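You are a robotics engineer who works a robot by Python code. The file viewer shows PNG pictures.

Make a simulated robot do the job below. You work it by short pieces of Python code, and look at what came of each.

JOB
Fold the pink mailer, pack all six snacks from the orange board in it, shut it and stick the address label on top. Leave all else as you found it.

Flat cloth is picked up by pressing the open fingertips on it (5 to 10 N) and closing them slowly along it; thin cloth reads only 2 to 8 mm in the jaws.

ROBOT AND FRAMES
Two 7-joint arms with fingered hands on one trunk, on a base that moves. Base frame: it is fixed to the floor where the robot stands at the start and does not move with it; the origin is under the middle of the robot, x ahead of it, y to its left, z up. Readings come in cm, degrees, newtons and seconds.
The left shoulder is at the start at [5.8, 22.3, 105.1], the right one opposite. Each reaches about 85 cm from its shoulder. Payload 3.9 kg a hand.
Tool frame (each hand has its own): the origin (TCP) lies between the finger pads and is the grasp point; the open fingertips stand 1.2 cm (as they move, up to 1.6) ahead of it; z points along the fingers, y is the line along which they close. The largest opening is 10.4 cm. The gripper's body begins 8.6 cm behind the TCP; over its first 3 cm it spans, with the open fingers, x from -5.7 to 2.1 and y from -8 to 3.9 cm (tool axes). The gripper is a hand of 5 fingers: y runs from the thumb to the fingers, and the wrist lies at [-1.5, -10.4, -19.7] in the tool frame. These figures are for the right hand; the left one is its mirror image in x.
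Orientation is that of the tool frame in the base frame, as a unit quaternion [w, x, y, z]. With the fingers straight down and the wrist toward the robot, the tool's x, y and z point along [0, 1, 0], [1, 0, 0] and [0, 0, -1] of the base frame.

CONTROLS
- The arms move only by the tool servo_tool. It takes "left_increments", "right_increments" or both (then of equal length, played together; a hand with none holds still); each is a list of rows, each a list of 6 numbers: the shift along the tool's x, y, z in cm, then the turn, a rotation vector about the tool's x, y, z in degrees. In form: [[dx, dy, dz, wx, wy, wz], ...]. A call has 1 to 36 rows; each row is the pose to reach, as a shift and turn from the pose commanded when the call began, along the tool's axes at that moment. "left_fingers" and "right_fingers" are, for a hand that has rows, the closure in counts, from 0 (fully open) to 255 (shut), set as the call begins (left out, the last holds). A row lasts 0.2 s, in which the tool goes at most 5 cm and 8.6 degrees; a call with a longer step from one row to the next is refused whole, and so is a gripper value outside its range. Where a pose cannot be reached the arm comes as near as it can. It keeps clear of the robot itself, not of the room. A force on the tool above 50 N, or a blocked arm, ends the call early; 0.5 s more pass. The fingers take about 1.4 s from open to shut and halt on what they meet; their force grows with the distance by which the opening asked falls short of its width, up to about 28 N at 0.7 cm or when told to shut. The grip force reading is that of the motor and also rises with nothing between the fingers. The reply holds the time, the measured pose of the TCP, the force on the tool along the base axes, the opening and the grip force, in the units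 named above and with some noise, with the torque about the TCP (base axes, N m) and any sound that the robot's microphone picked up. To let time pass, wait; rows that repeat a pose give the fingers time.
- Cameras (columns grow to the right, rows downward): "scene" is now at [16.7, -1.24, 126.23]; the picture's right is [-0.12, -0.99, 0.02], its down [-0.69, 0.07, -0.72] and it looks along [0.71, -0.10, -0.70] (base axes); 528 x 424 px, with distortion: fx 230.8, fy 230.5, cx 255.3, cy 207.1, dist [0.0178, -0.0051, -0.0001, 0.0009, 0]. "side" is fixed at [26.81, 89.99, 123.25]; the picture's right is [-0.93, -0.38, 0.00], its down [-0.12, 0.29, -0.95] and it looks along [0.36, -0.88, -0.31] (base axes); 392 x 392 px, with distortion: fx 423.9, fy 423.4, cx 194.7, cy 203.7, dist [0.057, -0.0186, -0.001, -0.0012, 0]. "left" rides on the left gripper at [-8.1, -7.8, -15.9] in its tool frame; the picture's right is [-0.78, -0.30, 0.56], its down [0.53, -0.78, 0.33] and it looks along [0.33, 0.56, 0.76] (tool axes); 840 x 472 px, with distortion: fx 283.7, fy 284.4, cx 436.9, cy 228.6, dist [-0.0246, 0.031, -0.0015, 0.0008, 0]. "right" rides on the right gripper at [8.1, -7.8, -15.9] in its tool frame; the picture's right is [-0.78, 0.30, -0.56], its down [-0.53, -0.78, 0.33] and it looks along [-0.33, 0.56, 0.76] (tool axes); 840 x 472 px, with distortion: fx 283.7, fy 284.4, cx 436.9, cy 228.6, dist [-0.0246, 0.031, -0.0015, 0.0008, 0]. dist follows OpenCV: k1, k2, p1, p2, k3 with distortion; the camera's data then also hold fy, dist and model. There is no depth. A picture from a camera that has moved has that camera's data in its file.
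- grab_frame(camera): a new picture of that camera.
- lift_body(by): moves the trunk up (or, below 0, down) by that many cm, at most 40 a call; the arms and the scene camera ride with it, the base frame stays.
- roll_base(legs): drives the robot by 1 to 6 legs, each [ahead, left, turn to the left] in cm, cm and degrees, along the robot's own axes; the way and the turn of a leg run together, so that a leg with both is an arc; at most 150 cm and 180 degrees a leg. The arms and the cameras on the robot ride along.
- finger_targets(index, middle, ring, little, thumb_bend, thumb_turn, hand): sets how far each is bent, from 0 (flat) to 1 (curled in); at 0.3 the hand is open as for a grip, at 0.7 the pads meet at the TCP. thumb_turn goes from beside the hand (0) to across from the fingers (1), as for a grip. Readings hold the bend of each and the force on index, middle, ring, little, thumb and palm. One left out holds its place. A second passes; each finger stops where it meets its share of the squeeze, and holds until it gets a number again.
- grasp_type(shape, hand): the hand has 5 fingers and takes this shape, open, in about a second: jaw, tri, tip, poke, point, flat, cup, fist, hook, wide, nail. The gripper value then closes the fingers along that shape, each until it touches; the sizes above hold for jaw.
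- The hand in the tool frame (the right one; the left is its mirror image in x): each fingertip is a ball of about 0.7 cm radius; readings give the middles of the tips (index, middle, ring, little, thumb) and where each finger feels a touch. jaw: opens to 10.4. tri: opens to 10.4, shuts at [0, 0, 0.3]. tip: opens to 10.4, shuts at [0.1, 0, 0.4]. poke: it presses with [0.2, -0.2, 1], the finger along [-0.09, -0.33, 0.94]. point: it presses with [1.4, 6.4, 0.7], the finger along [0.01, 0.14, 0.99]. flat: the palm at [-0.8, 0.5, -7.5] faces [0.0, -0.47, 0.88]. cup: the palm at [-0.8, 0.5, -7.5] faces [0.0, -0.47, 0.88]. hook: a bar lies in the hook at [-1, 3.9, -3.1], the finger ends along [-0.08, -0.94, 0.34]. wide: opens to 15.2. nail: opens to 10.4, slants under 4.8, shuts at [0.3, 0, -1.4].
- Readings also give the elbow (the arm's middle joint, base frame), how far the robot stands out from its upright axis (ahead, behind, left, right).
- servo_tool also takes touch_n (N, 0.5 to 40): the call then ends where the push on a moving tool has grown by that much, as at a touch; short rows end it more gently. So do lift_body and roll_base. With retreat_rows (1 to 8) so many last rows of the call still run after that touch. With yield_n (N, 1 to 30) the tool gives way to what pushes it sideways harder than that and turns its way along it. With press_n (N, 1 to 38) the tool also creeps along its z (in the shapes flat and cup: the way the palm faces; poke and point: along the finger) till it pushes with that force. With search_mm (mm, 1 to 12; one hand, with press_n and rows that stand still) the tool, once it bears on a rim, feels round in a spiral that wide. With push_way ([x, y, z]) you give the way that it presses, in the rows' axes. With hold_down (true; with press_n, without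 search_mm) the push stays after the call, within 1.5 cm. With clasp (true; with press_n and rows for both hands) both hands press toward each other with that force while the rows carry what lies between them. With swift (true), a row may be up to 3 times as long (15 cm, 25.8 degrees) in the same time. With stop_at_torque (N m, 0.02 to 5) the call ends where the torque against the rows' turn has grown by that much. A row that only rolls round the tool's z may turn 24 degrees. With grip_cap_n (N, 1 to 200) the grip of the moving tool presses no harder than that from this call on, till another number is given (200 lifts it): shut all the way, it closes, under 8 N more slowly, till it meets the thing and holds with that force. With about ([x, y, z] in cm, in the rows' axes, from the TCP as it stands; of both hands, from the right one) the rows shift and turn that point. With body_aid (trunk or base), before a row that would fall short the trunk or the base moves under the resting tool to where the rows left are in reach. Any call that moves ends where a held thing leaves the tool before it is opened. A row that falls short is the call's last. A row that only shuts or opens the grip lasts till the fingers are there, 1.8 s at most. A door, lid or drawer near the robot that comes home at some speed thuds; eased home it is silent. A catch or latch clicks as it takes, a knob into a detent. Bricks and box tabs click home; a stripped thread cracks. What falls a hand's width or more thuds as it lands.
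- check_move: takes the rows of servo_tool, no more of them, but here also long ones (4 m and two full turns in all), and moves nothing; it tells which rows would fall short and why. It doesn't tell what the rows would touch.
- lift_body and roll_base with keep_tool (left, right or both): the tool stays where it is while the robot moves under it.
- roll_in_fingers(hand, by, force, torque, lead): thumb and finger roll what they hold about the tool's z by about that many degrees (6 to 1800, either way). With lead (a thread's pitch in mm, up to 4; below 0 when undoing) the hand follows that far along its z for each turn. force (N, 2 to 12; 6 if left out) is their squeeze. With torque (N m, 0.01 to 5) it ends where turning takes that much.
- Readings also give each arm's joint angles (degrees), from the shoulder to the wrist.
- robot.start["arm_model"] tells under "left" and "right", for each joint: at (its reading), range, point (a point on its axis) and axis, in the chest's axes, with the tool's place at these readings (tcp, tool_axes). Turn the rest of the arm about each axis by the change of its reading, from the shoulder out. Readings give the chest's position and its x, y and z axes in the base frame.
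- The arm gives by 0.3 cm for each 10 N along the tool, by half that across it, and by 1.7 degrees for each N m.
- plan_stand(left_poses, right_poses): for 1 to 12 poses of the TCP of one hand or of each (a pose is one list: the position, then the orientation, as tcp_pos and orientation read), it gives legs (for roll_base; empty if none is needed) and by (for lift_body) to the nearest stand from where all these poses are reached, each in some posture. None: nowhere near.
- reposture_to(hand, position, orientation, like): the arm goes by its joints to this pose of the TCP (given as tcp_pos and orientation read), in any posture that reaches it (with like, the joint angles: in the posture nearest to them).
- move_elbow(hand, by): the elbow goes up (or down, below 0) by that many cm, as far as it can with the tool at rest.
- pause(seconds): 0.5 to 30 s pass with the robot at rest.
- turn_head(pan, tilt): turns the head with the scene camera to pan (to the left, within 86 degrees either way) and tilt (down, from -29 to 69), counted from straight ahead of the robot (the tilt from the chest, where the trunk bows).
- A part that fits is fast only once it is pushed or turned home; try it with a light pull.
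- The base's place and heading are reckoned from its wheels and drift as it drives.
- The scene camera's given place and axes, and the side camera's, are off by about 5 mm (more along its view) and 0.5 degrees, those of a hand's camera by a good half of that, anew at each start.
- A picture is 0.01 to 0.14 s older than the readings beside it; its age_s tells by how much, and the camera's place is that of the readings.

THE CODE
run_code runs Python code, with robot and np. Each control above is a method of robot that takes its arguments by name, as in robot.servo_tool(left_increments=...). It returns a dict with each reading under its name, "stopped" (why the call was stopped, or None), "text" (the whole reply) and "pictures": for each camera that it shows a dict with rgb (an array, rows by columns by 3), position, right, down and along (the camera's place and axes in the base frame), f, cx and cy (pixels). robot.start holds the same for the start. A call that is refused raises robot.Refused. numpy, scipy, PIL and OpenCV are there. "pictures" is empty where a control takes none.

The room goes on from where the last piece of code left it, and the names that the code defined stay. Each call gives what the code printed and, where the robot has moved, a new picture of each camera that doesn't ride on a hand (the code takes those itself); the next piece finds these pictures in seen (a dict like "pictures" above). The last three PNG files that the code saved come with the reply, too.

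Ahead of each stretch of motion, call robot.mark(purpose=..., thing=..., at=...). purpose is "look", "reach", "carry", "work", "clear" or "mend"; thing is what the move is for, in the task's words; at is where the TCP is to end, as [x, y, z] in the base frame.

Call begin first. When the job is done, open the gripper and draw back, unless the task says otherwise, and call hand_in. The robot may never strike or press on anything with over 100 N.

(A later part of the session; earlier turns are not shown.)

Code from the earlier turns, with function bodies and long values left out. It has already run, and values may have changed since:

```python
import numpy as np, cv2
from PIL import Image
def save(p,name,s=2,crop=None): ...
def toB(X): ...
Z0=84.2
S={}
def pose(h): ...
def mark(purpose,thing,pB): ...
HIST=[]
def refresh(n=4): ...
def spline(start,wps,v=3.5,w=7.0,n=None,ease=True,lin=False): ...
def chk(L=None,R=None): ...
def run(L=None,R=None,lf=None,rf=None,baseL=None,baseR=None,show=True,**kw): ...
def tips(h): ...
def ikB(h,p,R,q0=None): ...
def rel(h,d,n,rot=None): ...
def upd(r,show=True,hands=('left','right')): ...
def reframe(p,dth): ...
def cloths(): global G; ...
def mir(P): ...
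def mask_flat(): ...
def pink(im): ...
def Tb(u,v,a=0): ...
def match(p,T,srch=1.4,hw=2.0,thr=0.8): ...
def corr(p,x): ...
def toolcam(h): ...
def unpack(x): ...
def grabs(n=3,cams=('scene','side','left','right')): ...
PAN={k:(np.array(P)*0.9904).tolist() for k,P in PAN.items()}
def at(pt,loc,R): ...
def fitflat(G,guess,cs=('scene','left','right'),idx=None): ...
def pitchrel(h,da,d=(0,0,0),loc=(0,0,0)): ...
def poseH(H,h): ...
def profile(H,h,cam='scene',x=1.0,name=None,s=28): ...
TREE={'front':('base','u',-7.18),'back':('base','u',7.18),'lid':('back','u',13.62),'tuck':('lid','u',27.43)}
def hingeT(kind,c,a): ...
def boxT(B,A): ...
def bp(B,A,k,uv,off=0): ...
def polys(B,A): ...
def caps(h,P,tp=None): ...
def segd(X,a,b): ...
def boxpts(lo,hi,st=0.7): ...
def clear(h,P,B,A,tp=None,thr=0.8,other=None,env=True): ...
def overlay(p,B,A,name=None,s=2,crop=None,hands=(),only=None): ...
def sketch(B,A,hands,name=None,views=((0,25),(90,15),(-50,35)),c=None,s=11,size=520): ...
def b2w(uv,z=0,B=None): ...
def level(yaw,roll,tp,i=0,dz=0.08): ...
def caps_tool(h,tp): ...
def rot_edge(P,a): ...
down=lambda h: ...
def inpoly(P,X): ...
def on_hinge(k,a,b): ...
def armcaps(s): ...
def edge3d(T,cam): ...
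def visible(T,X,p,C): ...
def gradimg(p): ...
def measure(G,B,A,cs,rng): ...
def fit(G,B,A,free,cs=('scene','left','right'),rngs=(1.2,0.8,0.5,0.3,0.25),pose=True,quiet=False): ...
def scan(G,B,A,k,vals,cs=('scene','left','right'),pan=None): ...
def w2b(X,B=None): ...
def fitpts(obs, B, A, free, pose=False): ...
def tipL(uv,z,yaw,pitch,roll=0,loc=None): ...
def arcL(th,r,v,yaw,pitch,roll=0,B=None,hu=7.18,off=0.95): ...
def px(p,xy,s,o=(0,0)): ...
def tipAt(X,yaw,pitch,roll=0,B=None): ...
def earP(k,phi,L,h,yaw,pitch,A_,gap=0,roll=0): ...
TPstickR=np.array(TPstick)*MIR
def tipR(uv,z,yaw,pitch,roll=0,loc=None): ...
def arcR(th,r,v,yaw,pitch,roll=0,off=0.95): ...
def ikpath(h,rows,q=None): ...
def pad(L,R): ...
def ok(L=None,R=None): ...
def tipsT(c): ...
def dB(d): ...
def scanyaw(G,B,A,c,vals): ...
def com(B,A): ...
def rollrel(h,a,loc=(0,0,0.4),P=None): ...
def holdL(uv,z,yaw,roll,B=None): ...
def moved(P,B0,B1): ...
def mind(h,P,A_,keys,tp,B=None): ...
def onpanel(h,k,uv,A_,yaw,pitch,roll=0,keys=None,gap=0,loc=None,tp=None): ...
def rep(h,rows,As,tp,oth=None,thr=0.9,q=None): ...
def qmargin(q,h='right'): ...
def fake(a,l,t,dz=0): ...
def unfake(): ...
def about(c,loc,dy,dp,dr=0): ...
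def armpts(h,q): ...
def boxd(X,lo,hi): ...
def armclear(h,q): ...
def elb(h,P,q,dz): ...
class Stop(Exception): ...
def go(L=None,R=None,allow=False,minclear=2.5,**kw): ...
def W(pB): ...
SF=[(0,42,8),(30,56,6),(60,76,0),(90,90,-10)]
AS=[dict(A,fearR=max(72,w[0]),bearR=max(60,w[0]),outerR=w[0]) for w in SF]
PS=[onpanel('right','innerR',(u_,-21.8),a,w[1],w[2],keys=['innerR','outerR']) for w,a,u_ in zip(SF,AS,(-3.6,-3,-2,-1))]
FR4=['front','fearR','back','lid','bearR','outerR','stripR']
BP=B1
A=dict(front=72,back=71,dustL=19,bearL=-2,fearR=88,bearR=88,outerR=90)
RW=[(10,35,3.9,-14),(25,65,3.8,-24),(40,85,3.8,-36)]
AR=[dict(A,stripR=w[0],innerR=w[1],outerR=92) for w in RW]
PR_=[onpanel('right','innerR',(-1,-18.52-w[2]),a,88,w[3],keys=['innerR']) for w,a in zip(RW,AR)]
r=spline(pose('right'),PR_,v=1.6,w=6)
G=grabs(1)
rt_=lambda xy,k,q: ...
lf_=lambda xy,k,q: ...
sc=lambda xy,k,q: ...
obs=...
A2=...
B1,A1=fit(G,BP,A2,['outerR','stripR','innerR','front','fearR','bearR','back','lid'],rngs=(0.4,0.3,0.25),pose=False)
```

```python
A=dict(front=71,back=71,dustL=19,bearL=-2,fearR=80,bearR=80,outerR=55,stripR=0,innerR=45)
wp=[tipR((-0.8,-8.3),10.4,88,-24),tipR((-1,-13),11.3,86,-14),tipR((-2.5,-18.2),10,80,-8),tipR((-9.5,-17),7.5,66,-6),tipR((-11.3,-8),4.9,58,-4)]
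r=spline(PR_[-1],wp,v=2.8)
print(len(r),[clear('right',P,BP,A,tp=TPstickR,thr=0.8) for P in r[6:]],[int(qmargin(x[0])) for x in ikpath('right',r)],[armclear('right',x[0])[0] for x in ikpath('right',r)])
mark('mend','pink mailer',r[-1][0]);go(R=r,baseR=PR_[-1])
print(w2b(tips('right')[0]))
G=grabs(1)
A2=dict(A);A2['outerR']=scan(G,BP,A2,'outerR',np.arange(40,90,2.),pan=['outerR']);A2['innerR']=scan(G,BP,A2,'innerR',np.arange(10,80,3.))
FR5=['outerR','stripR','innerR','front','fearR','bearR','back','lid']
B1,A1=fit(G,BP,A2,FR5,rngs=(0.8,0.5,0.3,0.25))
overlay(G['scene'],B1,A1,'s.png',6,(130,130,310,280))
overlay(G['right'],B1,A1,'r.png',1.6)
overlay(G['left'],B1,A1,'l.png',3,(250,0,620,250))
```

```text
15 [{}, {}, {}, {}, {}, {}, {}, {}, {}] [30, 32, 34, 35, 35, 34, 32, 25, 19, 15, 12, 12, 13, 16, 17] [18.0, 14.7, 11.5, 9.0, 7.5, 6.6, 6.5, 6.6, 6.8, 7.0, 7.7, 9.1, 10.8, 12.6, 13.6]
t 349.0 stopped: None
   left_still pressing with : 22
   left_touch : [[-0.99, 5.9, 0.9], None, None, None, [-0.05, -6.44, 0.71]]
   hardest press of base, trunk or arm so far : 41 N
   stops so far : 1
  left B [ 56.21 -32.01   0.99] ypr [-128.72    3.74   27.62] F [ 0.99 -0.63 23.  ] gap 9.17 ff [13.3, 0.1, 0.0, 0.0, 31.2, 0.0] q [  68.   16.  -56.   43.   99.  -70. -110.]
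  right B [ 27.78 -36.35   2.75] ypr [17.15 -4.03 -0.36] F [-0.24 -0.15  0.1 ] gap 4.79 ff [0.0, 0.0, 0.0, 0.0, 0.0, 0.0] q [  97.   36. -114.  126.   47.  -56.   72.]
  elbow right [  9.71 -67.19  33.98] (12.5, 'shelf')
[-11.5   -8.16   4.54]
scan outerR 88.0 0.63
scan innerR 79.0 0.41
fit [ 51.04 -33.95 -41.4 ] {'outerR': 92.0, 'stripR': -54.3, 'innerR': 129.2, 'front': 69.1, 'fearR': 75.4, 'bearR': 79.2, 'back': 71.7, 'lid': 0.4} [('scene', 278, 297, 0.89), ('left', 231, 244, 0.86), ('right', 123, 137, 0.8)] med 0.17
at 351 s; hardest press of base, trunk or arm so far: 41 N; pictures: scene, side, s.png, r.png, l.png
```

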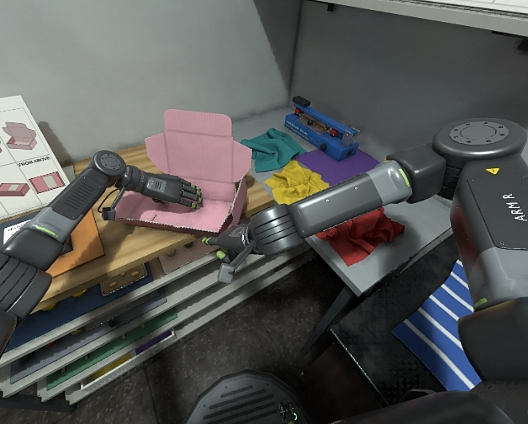

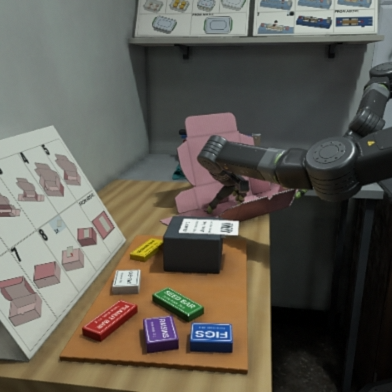

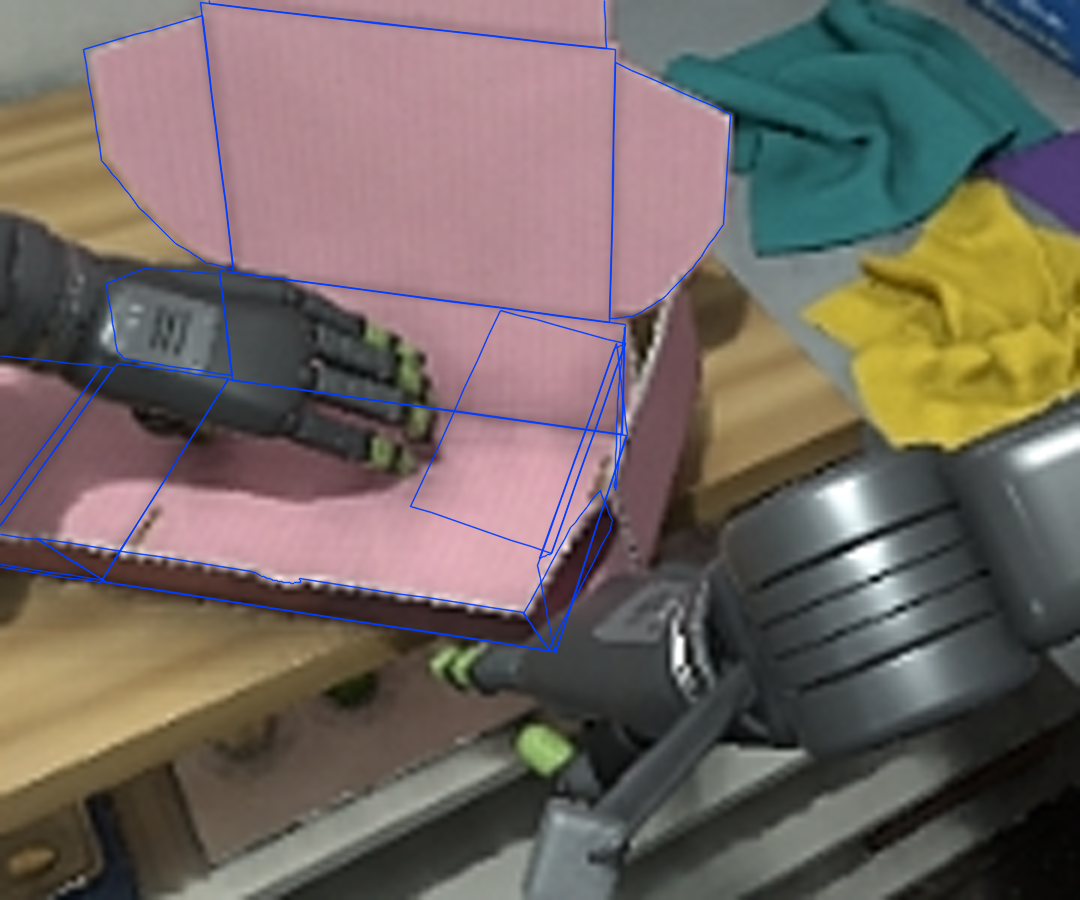

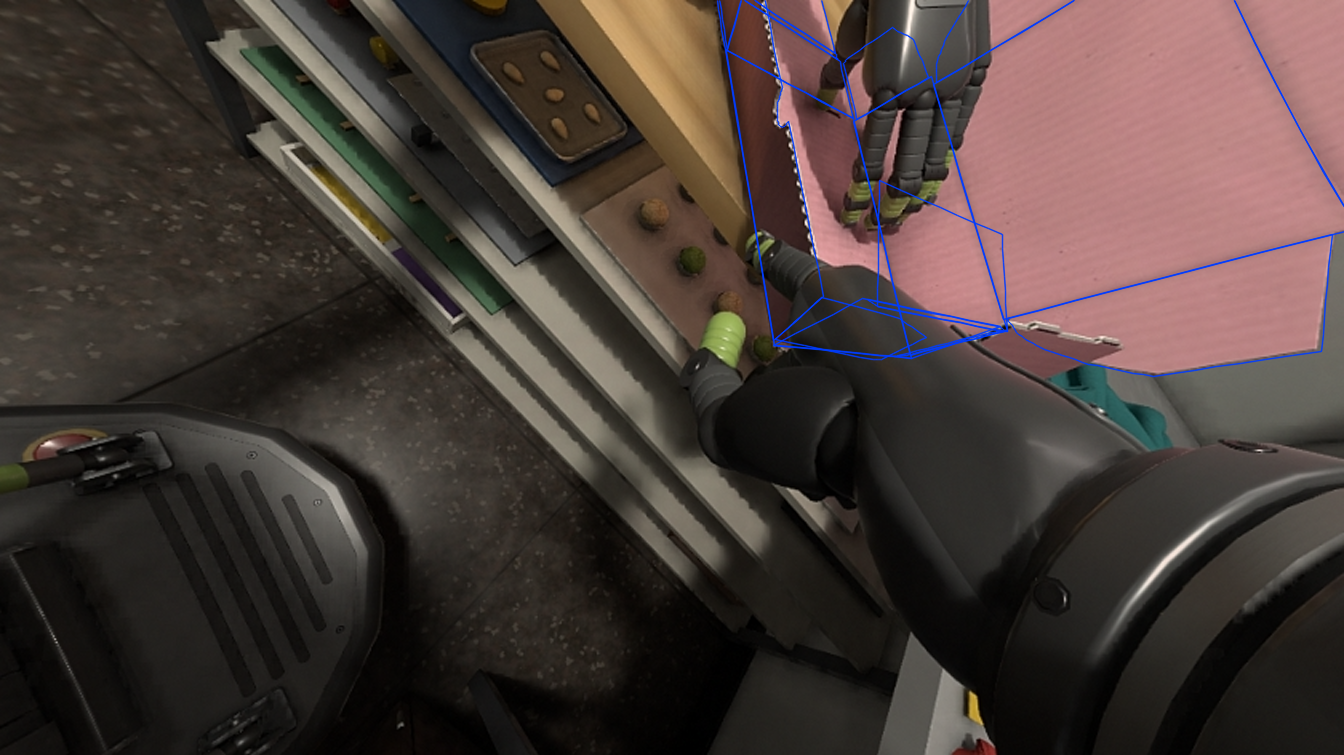

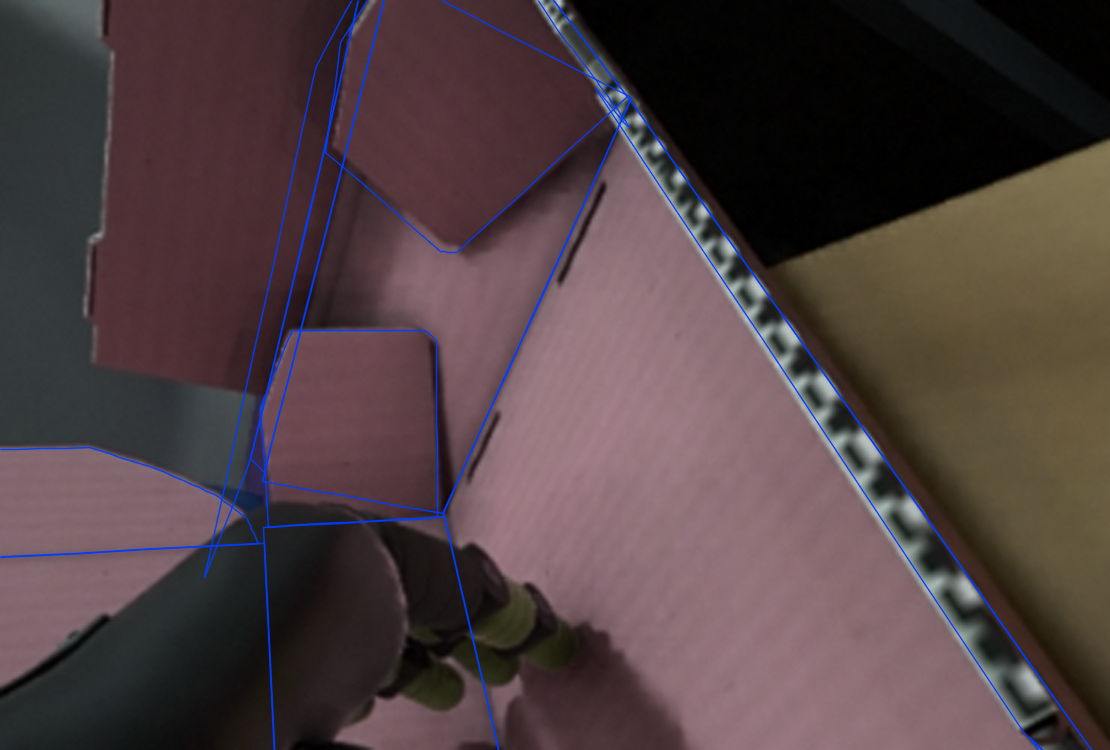

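```python
print(PAN);print(TREE)
G=grabs(3)
save(G['scene'],'a.png',3,(100,90,400,330));save(G['right'],'b.png',1.5);save(G['left'],'c.png',1.5)
```

```text
{'base': [[-7.1804, -11.29056], [-7.1804, 11.29056], [7.1804, 11.29056], [7.1804, -11.29056]], 'front': [[-7.1804, -11.023152], [-7.1804, 11.023152], [-13.627904, 11.023152], [-13.627904, 1.08944], [-12.92472, 0.8418399999999999], [-12.558271999999999, 0.29712], [-12.558271999999999, -0.29712], [-12.92472, -0.8418399999999999], [-13.627904, -1.08944], [-13.627904, -11.023152]], 'back': [[7.1804, -11.023152], [7.1804, 11.023152], [13.617999999999999, 11.023152], [13.617999999999999, -11.023152]], 'lid': [[13.617999999999999, -10.20112], [13.617999999999999, 10.20112], [27.434079999999998, 10.20112], [27.434079999999998, -10.20112]], 'tuck': [[27.434079999999998, -9.755439999999998], [27.434079999999998, 9.755439999999998], [31.6928, 9.50784], [32.78224, 9.01264], [33.27744, 7.9232], [33.27744, -7.9232], [32.78224, -9.01264], [31.6928, -9.50784]], 'fearL': [[-7.457712, 10.99344], [-7.457712, 17.480559999999997], [-7.82416, 17.797487999999998], [-11.874896, 17.797487999999998], [-13.132703999999999, 15.351199999999999], [-13.449632, 10.99344]], 'fearR': [[-7.457712, -10.99344], [-7.457712, -17.480559999999997], [-7.82416, -17.797487999999998], [-11.874896, -17.797487999999998], [-13.132703999999999, -15.351199999999999], [-13.449632, -10.99344]], 'bearL': [[7.457712, 10.99344], [7.457712, 17.480559999999997], [7.82416, 17.797487999999998], [11.874896, 17.797487999999998], [13.132703999999999, 15.351199999999999], [13.449632, 10.99344]], 'bearR': [[7.457712, -10.99344], [7.457712, -17.480559999999997], [7.82416, -17.797487999999998], [11.874896, -17.797487999999998], [13.132703999999999, -15.351199999999999], [13.449632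, -10.99344]], 'outerL': [[-7.259632, 11.29056], [7.259632, 11.29056], [7.259632, 17.827199999999998], [-7.259632, 17.827199999999998]], 'outerR': [[-7.259632, -11.29056], [7.259632, -11.29056], [7.259632, -17.827199999999998], [-7.259632, -17.827199999999998]], 'stripL': [[-6.873376, 17.827199999999998], [6.873376, 17.827199999999998], [6.853567999999999, 18.52048], [-6.853567999999999, 18.52048]], 'stripR': [[-6.873376, -17.827199999999998], [6.873376, -17.827199999999998], [6.853567999999999, -18.52048], [-6.853567999999999, -18.52048]], 'innerL': [[-6.853567999999999, 18.52048], [6.853567999999999, 18.52048], [6.536639999999999, 24.85904], [-6.536639999999999, 24.85904]], 'innerR': [[-6.853567999999999, -18.52048], [6.853567999999999, -18.52048], [6.536639999999999, -24.85904], [-6.536639999999999, -24.85904]], 'dustL': [[13.816079999999998, 10.20112], [14.16272, 11.488639999999998], [15.25216, 12.8752], [17.13392, 14.3608], [19.60992, 15.786976], [25.057119999999998, 15.786976], [26.83984, 10.20112]], 'dustR': [[13.816079999999998, -10.20112], [14.16272, -11.488639999999998], [15.25216, -12.8752], [17.13392, -14.3608], [19.60992, -15.786976], [25.057119999999998, -15.786976], [26.83984, -10.20112]]}
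{'front': ('base', 'u', -7.18), 'back': ('base', 'u', 7.18), 'lid': ('back', 'u', 13.62), 'tuck': ('lid', 'u', 27.43), 'fearL': ('front', 'v', 11.0), 'bearL': ('back', 'v', 11.0), 'dustL': ('lid', 'v', 10.2), 'outerL': ('base', 'v', 11.29), 'stripL': ('outerL', 'v', 17.83), 'innerL': ('stripL', 'v', 18.52), 'fearR': ('front', 'v', -11.0), 'bearR': ('back', 'v', -11.0), 'dustR': ('lid', 'v', -10.2), 'outerR': ('base', 'v', -11.29), 'stripR': ('outerR', 'v', -17.83), 'innerR': ('stripR', 'v', -18.52)}
at 359 s; hardest press of base, trunk or arm so far: 41 N; pictures: a.png, b.png, c.png
```

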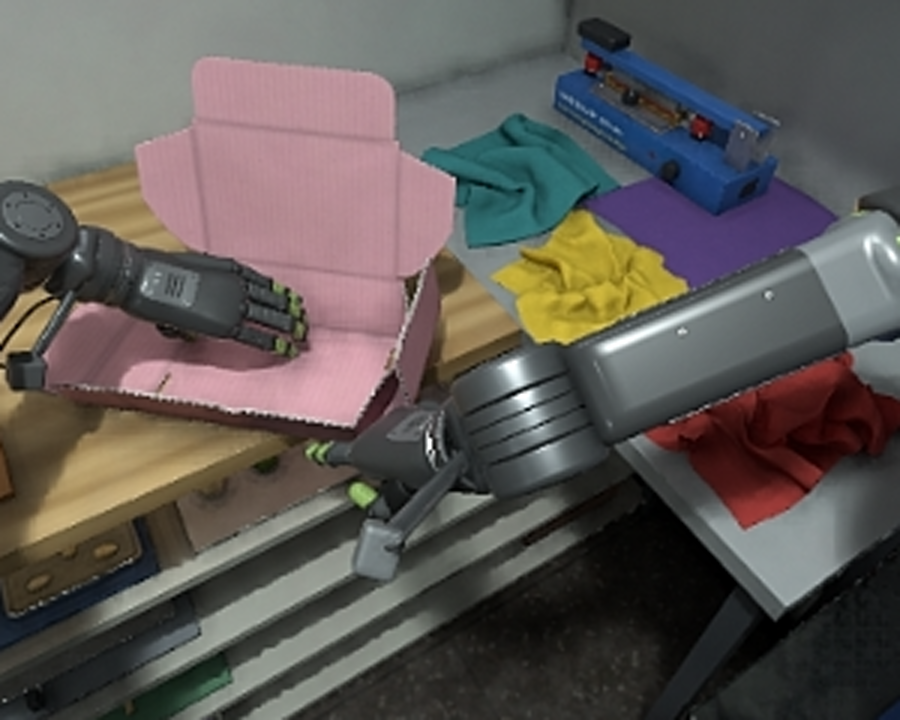

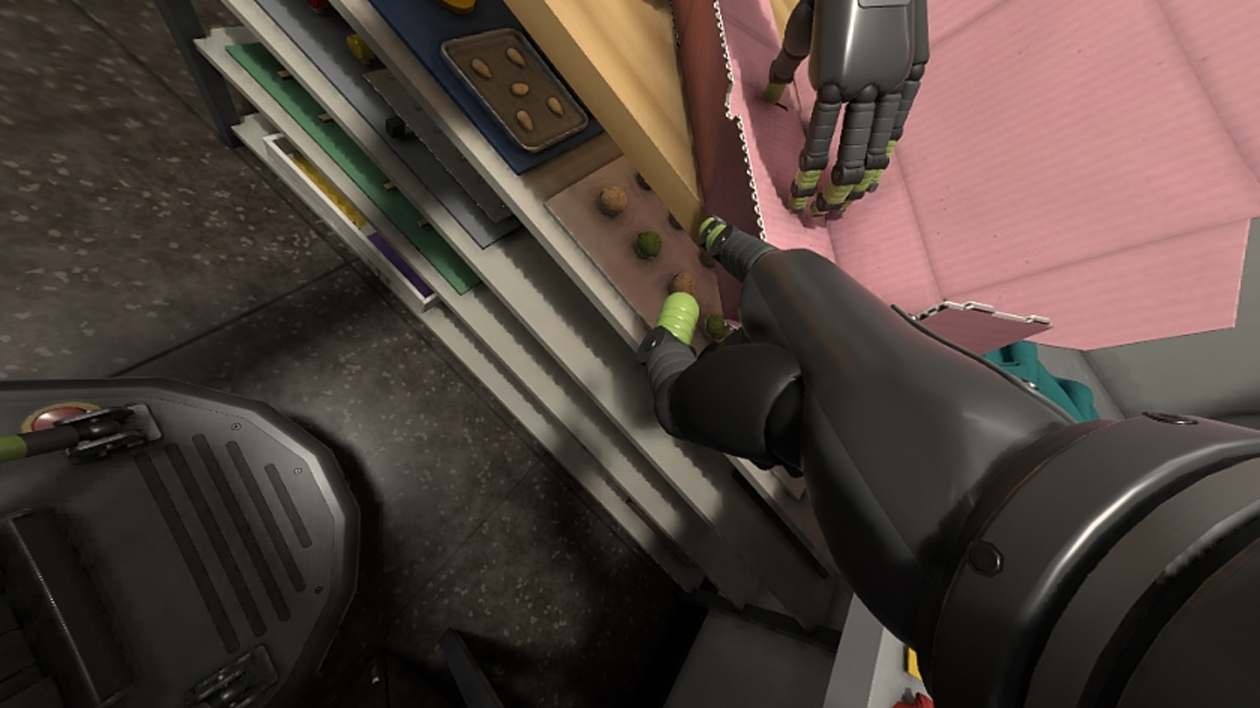

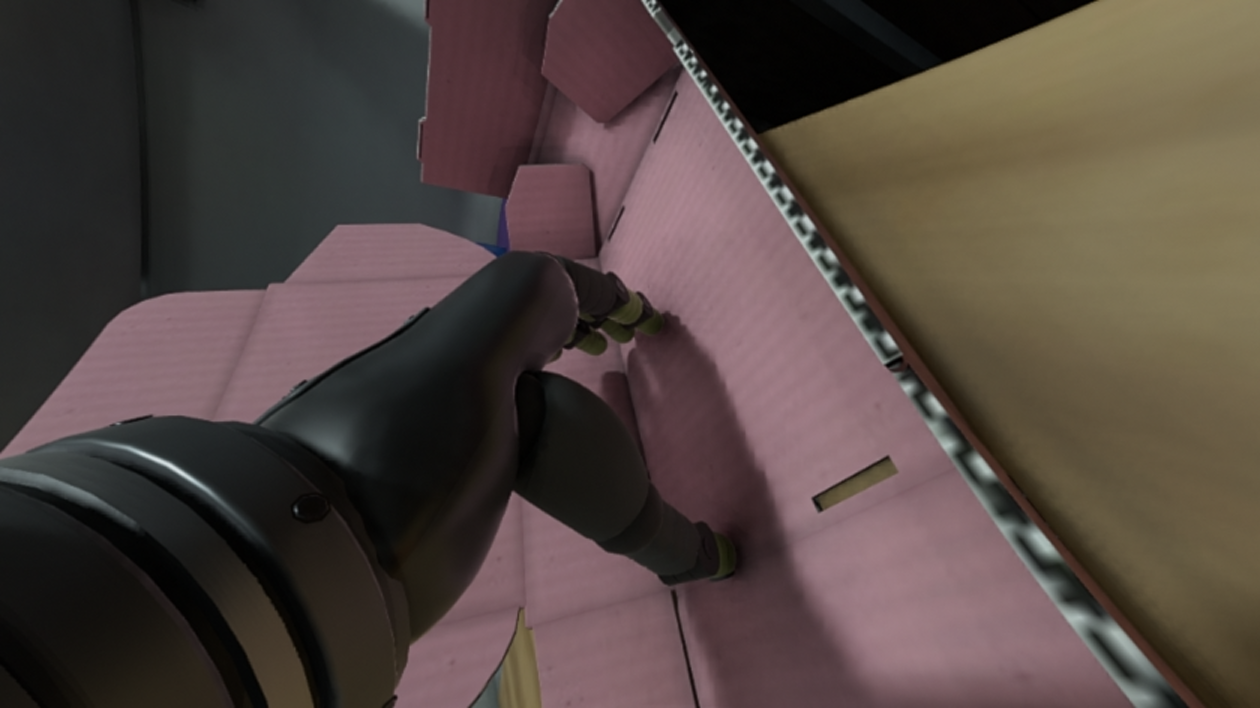

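```python
A.update(outerR=52,stripR=0,innerR=42)
obs=[(G['left'],(np.array(xy)+.5)/1.5-.5,k,q) for xy,k,q in [((421,181),'innerR',(6.54,-24.86)),((504,196),'innerR',(6.85,-18.52))]]
B1,A1=fitpts(obs,BP,A,['outerR','innerR'])
B1,A1=fit(G,BP,A1,FR5)
overlay(G['left'],B1,A1,'a.png',2,(200,0,700,330));overlay(G['scene'],B1,A1,'b.png',4,(100,90,330,290));overlay(G['right'],B1,A1,'c.png',2,(400,0,840,330))
print(S['left_finger forces'],S['left_force'],S['right_fingertips'])
```

```text
pts [ 50.82 -33.83 -41.34] {'outerR': np.float64(55.5), 'innerR': np.float64(50.9)} [-3.4  1.4  5.9 -0.4]
fit [ 51.03 -33.96 -41.56] {'outerR': 59.0, 'stripR': -51.5, 'innerR': 95.4, 'front': 69.0, 'fearR': 73.4, 'bearR': 77.8, 'back': 71.2, 'lid': 1.1} [('scene', 263, 263, 0.98), ('left', 237, 237, 0.95), ('right', 110, 110, 0.97)] med 0.17
[13.3, 0.1, 0.0, 0.0, 31.2, 0.0] [1.1, -0.4, 23.0] [[1.14, 9.65, -2.48], [-0.99, -0.69, -5.81], [-2.51, -1.03, -6.19], [-3.58, -1.0, -6.72], [1.61, 3.42, -3.07]]
at 359 s; hardest press of base, trunk or arm so far: 41 N; pictures: a.png, b.png, c.png
```

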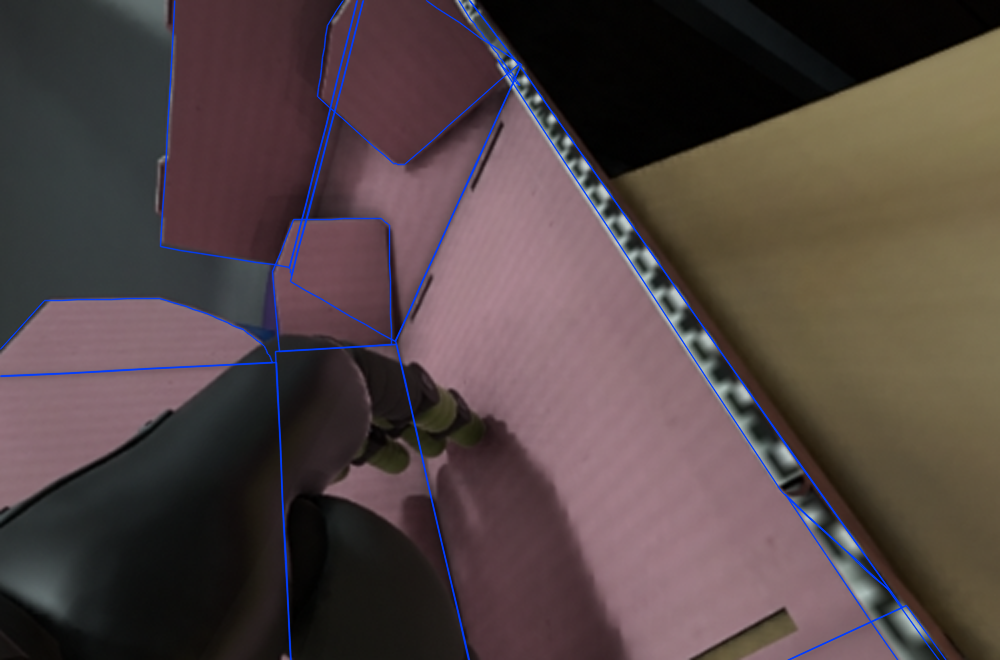

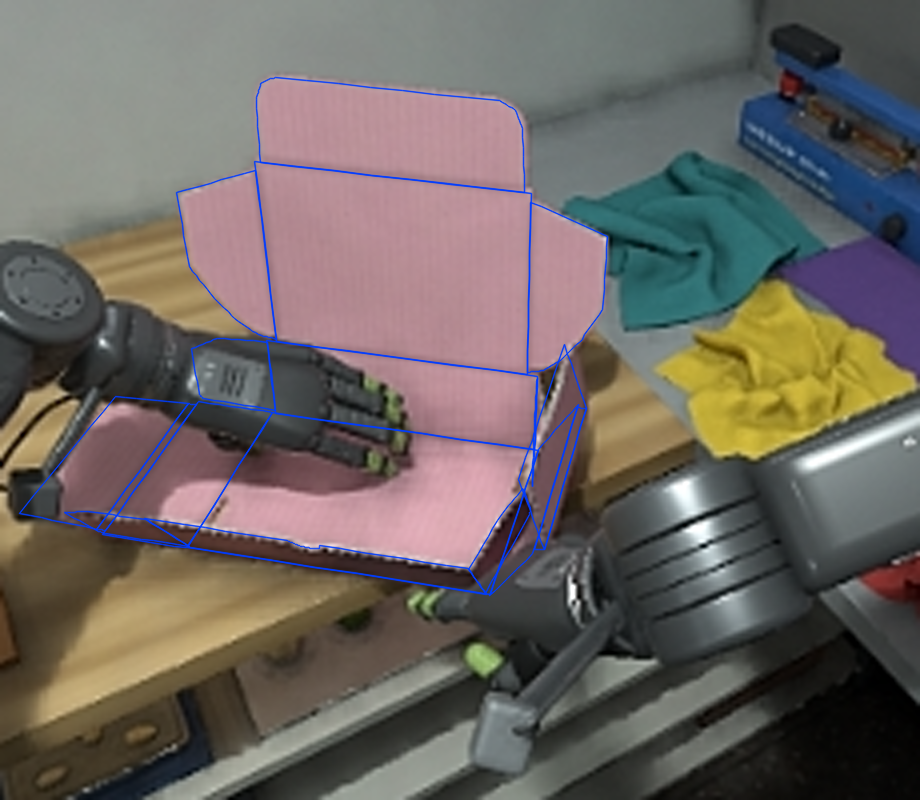

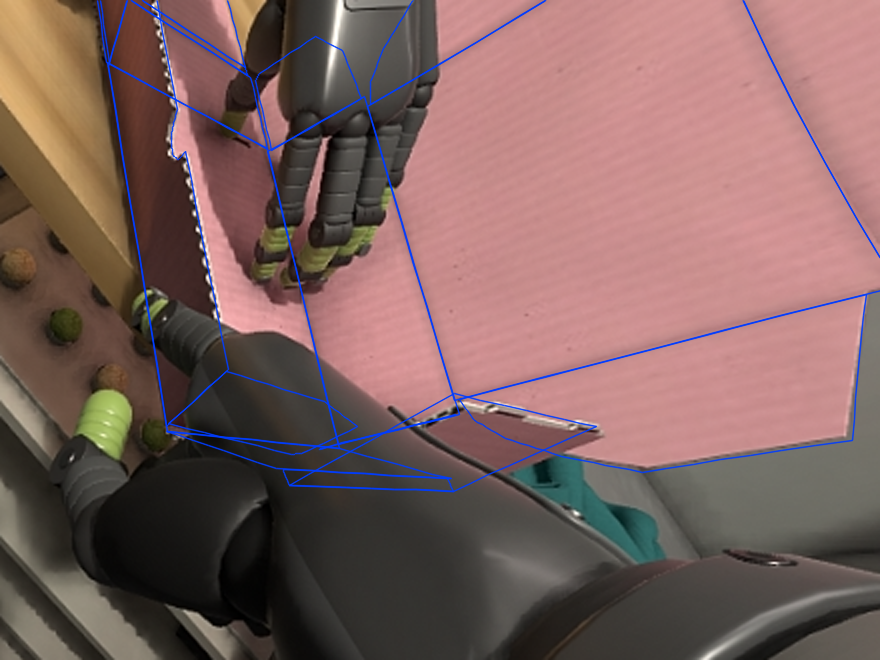

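```python
B1,A1=fit(G,BP,dict(A,outerR=55,innerR=47),['outerR','innerR','front','fearR','bearR','back','lid'])
A.update(A1);BP=B1
print(len(HIST))
for i,h in list(enumerate(HIST))[-26:]:
    s=h['S'];
    print(i,s['time'],[c for c in h if c in('scene','left','right','side')],toB(s['left_tcp_pos'])-[0,0,Z0],toB(s['right_tcp_pos'])-[0,0,Z0])
ims=[]
for h in HIST[-16:]:
    im=h['scene']['rgb'][70:300,70:350].copy();im=cv2.resize(im,None,fx=1.4,fy=1.4);cv2.putText(im,str(h['S']['time']),(5,15),0,0.5,(255,255,0),1);ims.append(im)
Image.fromarray(np.vstack([np.hstack(ims[i*4:i*4+4]) for i in range(4)])).save('a.png')
```

```text
fit [ 51.05 -33.94 -41.5 ] {'outerR': 52.8, 'innerR': 50.5, 'front': 69.0, 'fearR': 73.3, 'bearR': 77.8, 'back': 71.6, 'lid': 0.7} [('scene', 277, 277, 0.97), ('left', 230, 230, 0.96), ('right', 108, 108, 0.98)] med 0.17
71
45 214.1 ['scene', 'side', 'left', 'right'] [ 50.51 -18.85   1.14] [ 55.5  -55.77  10.91]
46 215.7 ['scene', 'side', 'left', 'right'] [ 50.5  -18.78   1.17] [ 59.36 -44.74  14.35]
47 217.9 ['scene', 'side', 'left', 'right'] [ 55.31 -18.94   1.42] [ 59.18 -44.87  14.32]
48 224.3 ['scene', 'side', 'left', 'right'] [ 55.29 -18.88   1.22] [ 46.89 -40.91  11.52]
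49 226.2 ['scene', 'side', 'left', 'right'] [ 56.07 -17.66   1.1 ] [ 46.78 -40.93  11.5 ]
50 227.8 ['scene', 'right', 'left'] [ 55.84 -17.75   1.29] [ 46.71 -40.94  11.55]
51 230.9 ['scene', 'side', 'left', 'right'] [ 55.98 -17.99   1.22] [ 46.5  -40.68   6.91]
52 232.9 ['scene', 'side', 'left', 'right'] [ 55.91 -17.82   1.31] [ 47.27 -41.48   5.54]
53 237.5 ['scene', 'side', 'left', 'right'] [ 55.95 -17.97   1.3 ] [ 50.55 -54.91  10.79]
54 242.7 ['scene', 'side', 'left', 'right'] [ 65.48 -18.19   0.99] [ 31.08 -64.35   6.85]
55 249.1 ['scene', 'side', 'left', 'right'] [ 48.94 -32.05   0.92] [ 30.98 -64.34   7.01]
56 251.3 ['scene', 'side', 'left', 'right'] [ 56.63 -32.41   1.12] [ 30.95 -64.34   7.03]
57 257.4 ['scene', 'side', 'left', 'right'] [ 56.78 -32.26   1.2 ] [ 31.11 -64.28   6.84]
58 266.7 ['scene', 'side', 'left', 'right'] [ 56.16 -31.5    1.24] [ 30.89 -64.18   6.9 ]
59 283.1 ['scene', 'side', 'left', 'right'] [ 56.27 -31.71   1.14] [ 35.37 -35.05   3.16]
60 292.4 ['scene', 'side', 'left', 'right'] [ 56.14 -31.77   0.99] [ 31.29 -27.5   -7.24]
61 298.8 ['scene', 'side', 'left', 'right'] [ 56.34 -31.78   1.05] [ 35.64 -34.67   3.46]
62 304.3 ['scene', 'side', 'left', 'right'] [ 56.31 -31.84   0.96] [ 36.96 -37.21   2.39]
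63 309.9 ['scene', 'side', 'left', 'right'] [ 56.2  -32.03   0.99] [ 23.32 -44.09   2.56]
64 315.9 ['left'] [ 56.24 -32.01   0.98] [ 38.12 -46.23   3.47]
65 320.4 ['scene', 'side', 'left', 'right'] [ 56.25 -32.     0.98] [ 44.53 -62.4    4.2 ]
66 330.7 ['scene', 'side', 'left', 'right'] [ 56.18 -32.02   0.98] [ 24.29 -49.07  -7.53]
67 337.2 ['scene', 'side', 'left', 'right'] [ 56.21 -32.03   0.99] [ 36.25 -50.85   9.56]
68 342.2 ['scene', 'side', 'left', 'right'] [ 56.17 -32.02   0.99] [ 40.46 -45.97  10.57]
69 349.0 ['scene', 'side', 'left', 'right'] [ 56.21 -32.01   0.99] [ 27.78 -36.35   2.75]
70 349.0 ['scene', 'side', 'left', 'right'] [ 56.21 -32.01   0.99] [ 27.78 -36.35   2.75]
Traceback (most recent call last):
  File "code123", line 9, in <module>
    im=h['scene']['rgb'][70:300,70:350].copy();im=cv2.resize(im,None,fx=1.4,fy=1.4);cv2.putText(im,str(h['S']['time']),(5,15),0,0.5,(255,255,0),1);ims.append(im)
       ~^^^^^^^^^
KeyError: 'scene'
at 359 s; hardest press of base, trunk or arm so far: 41 N; pictures: none, as the robot has not moved
```

```python
ims=[]
for i in [48,49,51,52,53,54,55,56,57,58,59,60,61,62,63,65,66,67,68,69]:
    h=HIST[i];im=h['scene']['rgb'][70:300,70:350].copy();im=cv2.resize(im,None,fx=1.3,fy=1.3);cv2.putText(im,'%d %s'%(i,h['S']['time']),(5,15),0,0.5,(255,255,0),1);ims.append(im)
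Image.fromarray(np.vstack([np.hstack(ims[i*5:i*5+5]) for i in range(4)])).save('a.png')
for i in range(58,71):
    h=HIST[i]
    if 'scene' not in h: continue
    a=dict(A,outerR=0,innerR=0,fearR=0,bearR=0)
    for k in('front','back'): a[k]=scan(h,BP,a,k,np.arange(62,98,1.),pan=[k] if k=='front' else ['back','lid','tuck'])
    print(i,h['S']['time'],a['front'],a['back'])
```

```text
scan front 97.0 0.48
scan back 78.0 0.87
58 266.7 97.0 78.0
scan front 97.0 0.45
scan back 78.0 0.84
59 283.1 97.0 78.0
scan front 97.0 0.48
scan back 79.0 0.83
60 292.4 97.0 79.0
scan front 97.0 0.65
scan back 78.0 0.82
61 298.8 97.0 78.0
scan front 62.0 0.73
scan back 77.0 0.86
62 304.3 62.0 77.0
scan front 80.0 0.87
scan back 77.0 0.86
63 309.9 80.0 77.0
scan front 64.0 0.84
scan back 77.0 0.86
65 320.4 64.0 77.0
scan front 65.0 0.84
scan back 72.0 0.87
66 330.7 65.0 72.0
scan front 65.0 0.88
scan back 71.0 0.86
67 337.2 65.0 71.0
scan front 72.0 0.88
scan back 72.0 0.82
68 342.2 72.0 72.0
scan front 68.0 0.88
scan back 72.0 0.86
69 349.0 68.0 72.0
scan front 67.0 0.88
scan back 72.0 0.86
70 349.0 67.0 72.0
at 359 s; hardest press of base, trunk or arm so far: 41 N; pictures: a.png
```

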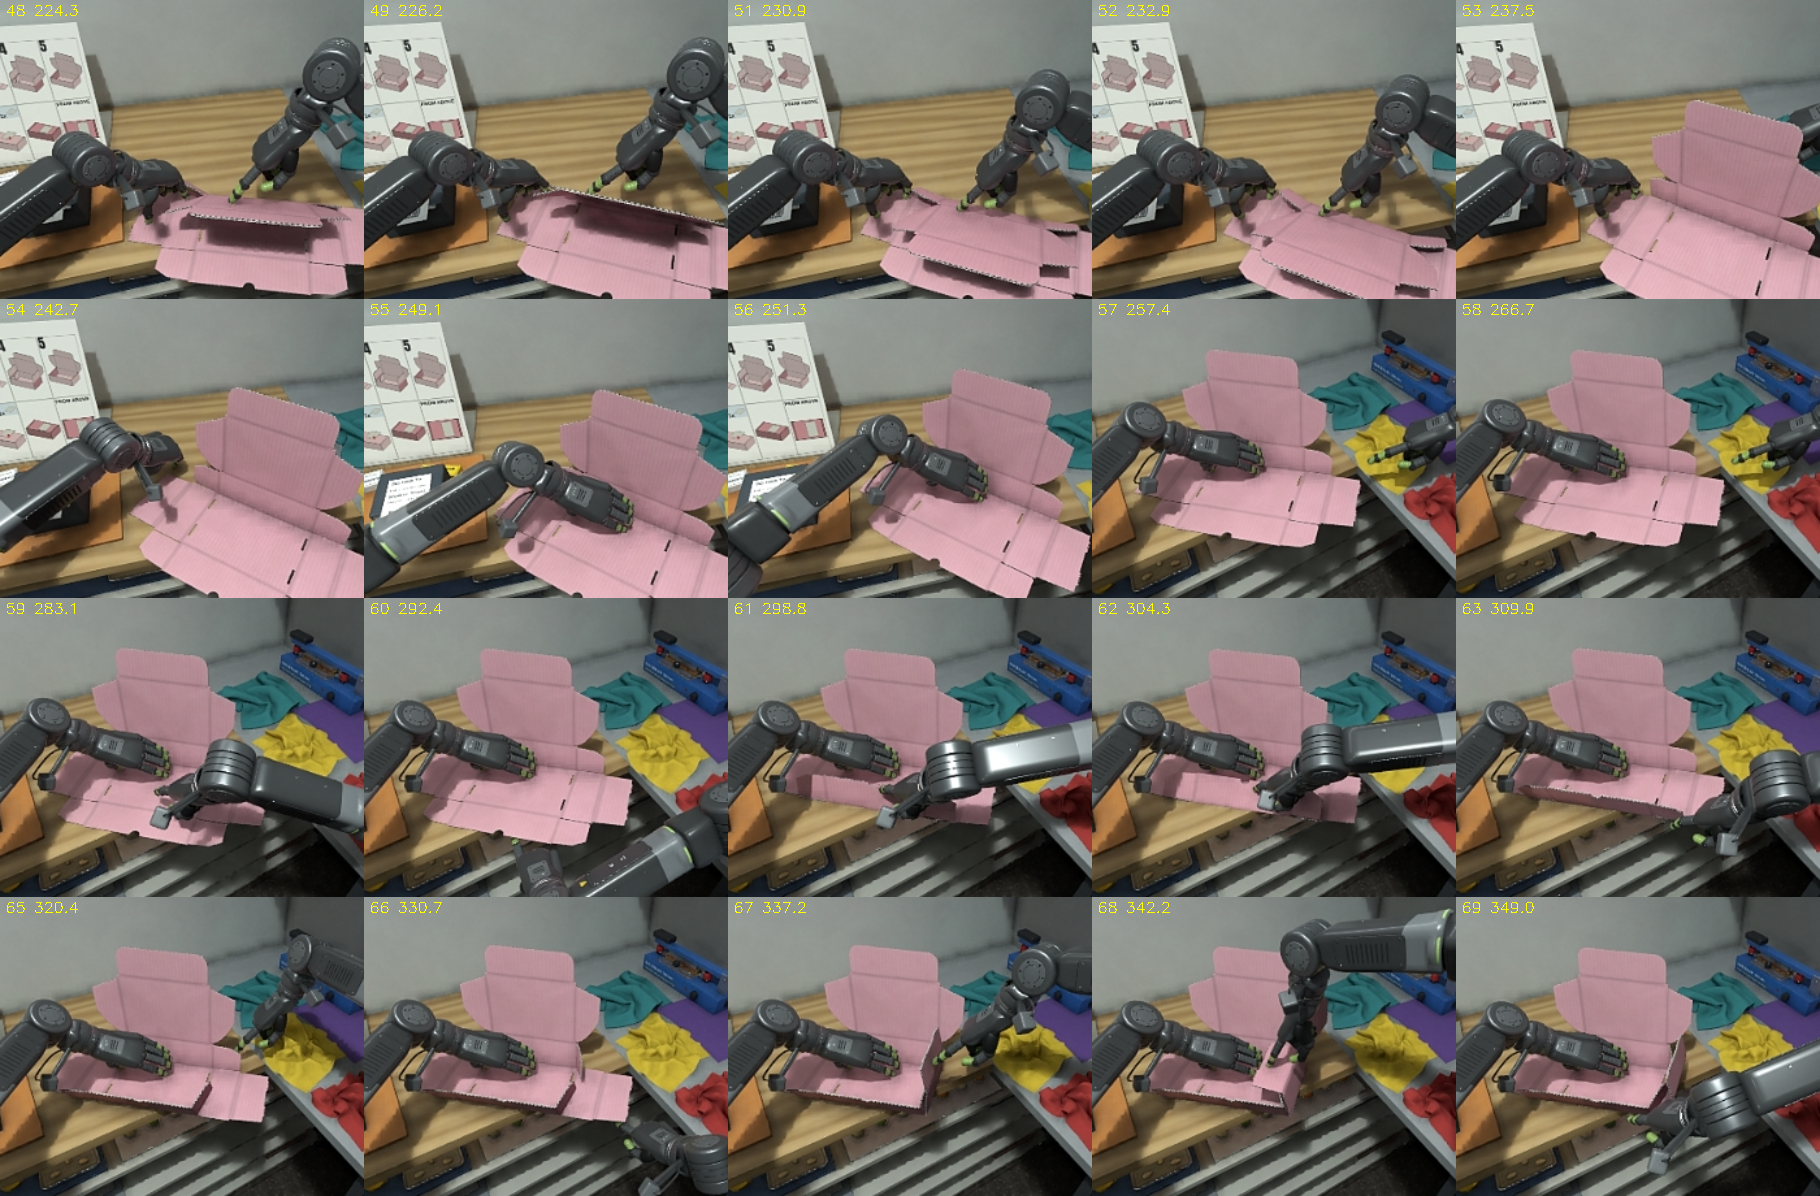

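```python
h=HIST[68];s=h['S']
print({k:v for k,v in s.items() if k.startswith('right')})
a=dict(A,outerR=98,innerR=78,stripR=0,front=72,back=72,fearR=100,bearR=100)
B2,A2=fit(h,BP,a,['outerR','innerR','front','fearR','bearR','back'])
save(h['left'],'a.png',3,(260,0,560,240));overlay(h['left'],B2,A2,'b.png',3,(260,0,560,240));save(h['right'],'c.png',1.5)
```

```text
{'right_tcp_pos': [49.42, -36.17, 94.77], 'right_orientation': [-0.071, 0.269, 0.926, -0.257], 'right_force': [4.6, -7.1, 25.5], 'right_moment': [2.34, -1.28, -0.72], 'right_finger_gap': 5.15, 'right_grip_force': 13.4, 'right_shape': 'fingers', 'right_bend': [0.0, 1.0, 1.0, 1.0, 1.0, 0.88], 'right_finger forces': [25.8, 0.0, 0.1, 0.1, 0.1, 0.1], 'right_fingertips': [[1.25, 10.01, -2.98], [-0.99, -0.69, -5.81], [-2.51, -1.03, -6.19], [-3.58, -1.0, -6.72], [1.61, 3.42, -3.07]], 'right_joint angles': [108.8, 17.2, -117.4, 70.8, 114.2, -68.9, -16.7], 'right_elbow': [28.11, -53.74, 123.89], "right joints allow a turn about the tool's z of": [140.0, -50.0], 'right_touch': [[1.45, 10.74, -2.92], None, None, None, None], 'right_still pressing with': 15, 'right_mean force': [-0.22, -0.23, -0.09]}
fit [ 51.   -33.97 -41.71] {'outerR': 98.0, 'innerR': 77.0, 'front': 70.9, 'fearR': 101.2, 'bearR': 104.9, 'back': 71.8} [('scene', 237, 238, 0.99), ('left', 230, 231, 0.9), ('right', 126, 126, 0.94)] med 0.23
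at 359 s; hardest press of base, trunk or arm so far: 41 N; pictures: a.png, b.png, c.png
```

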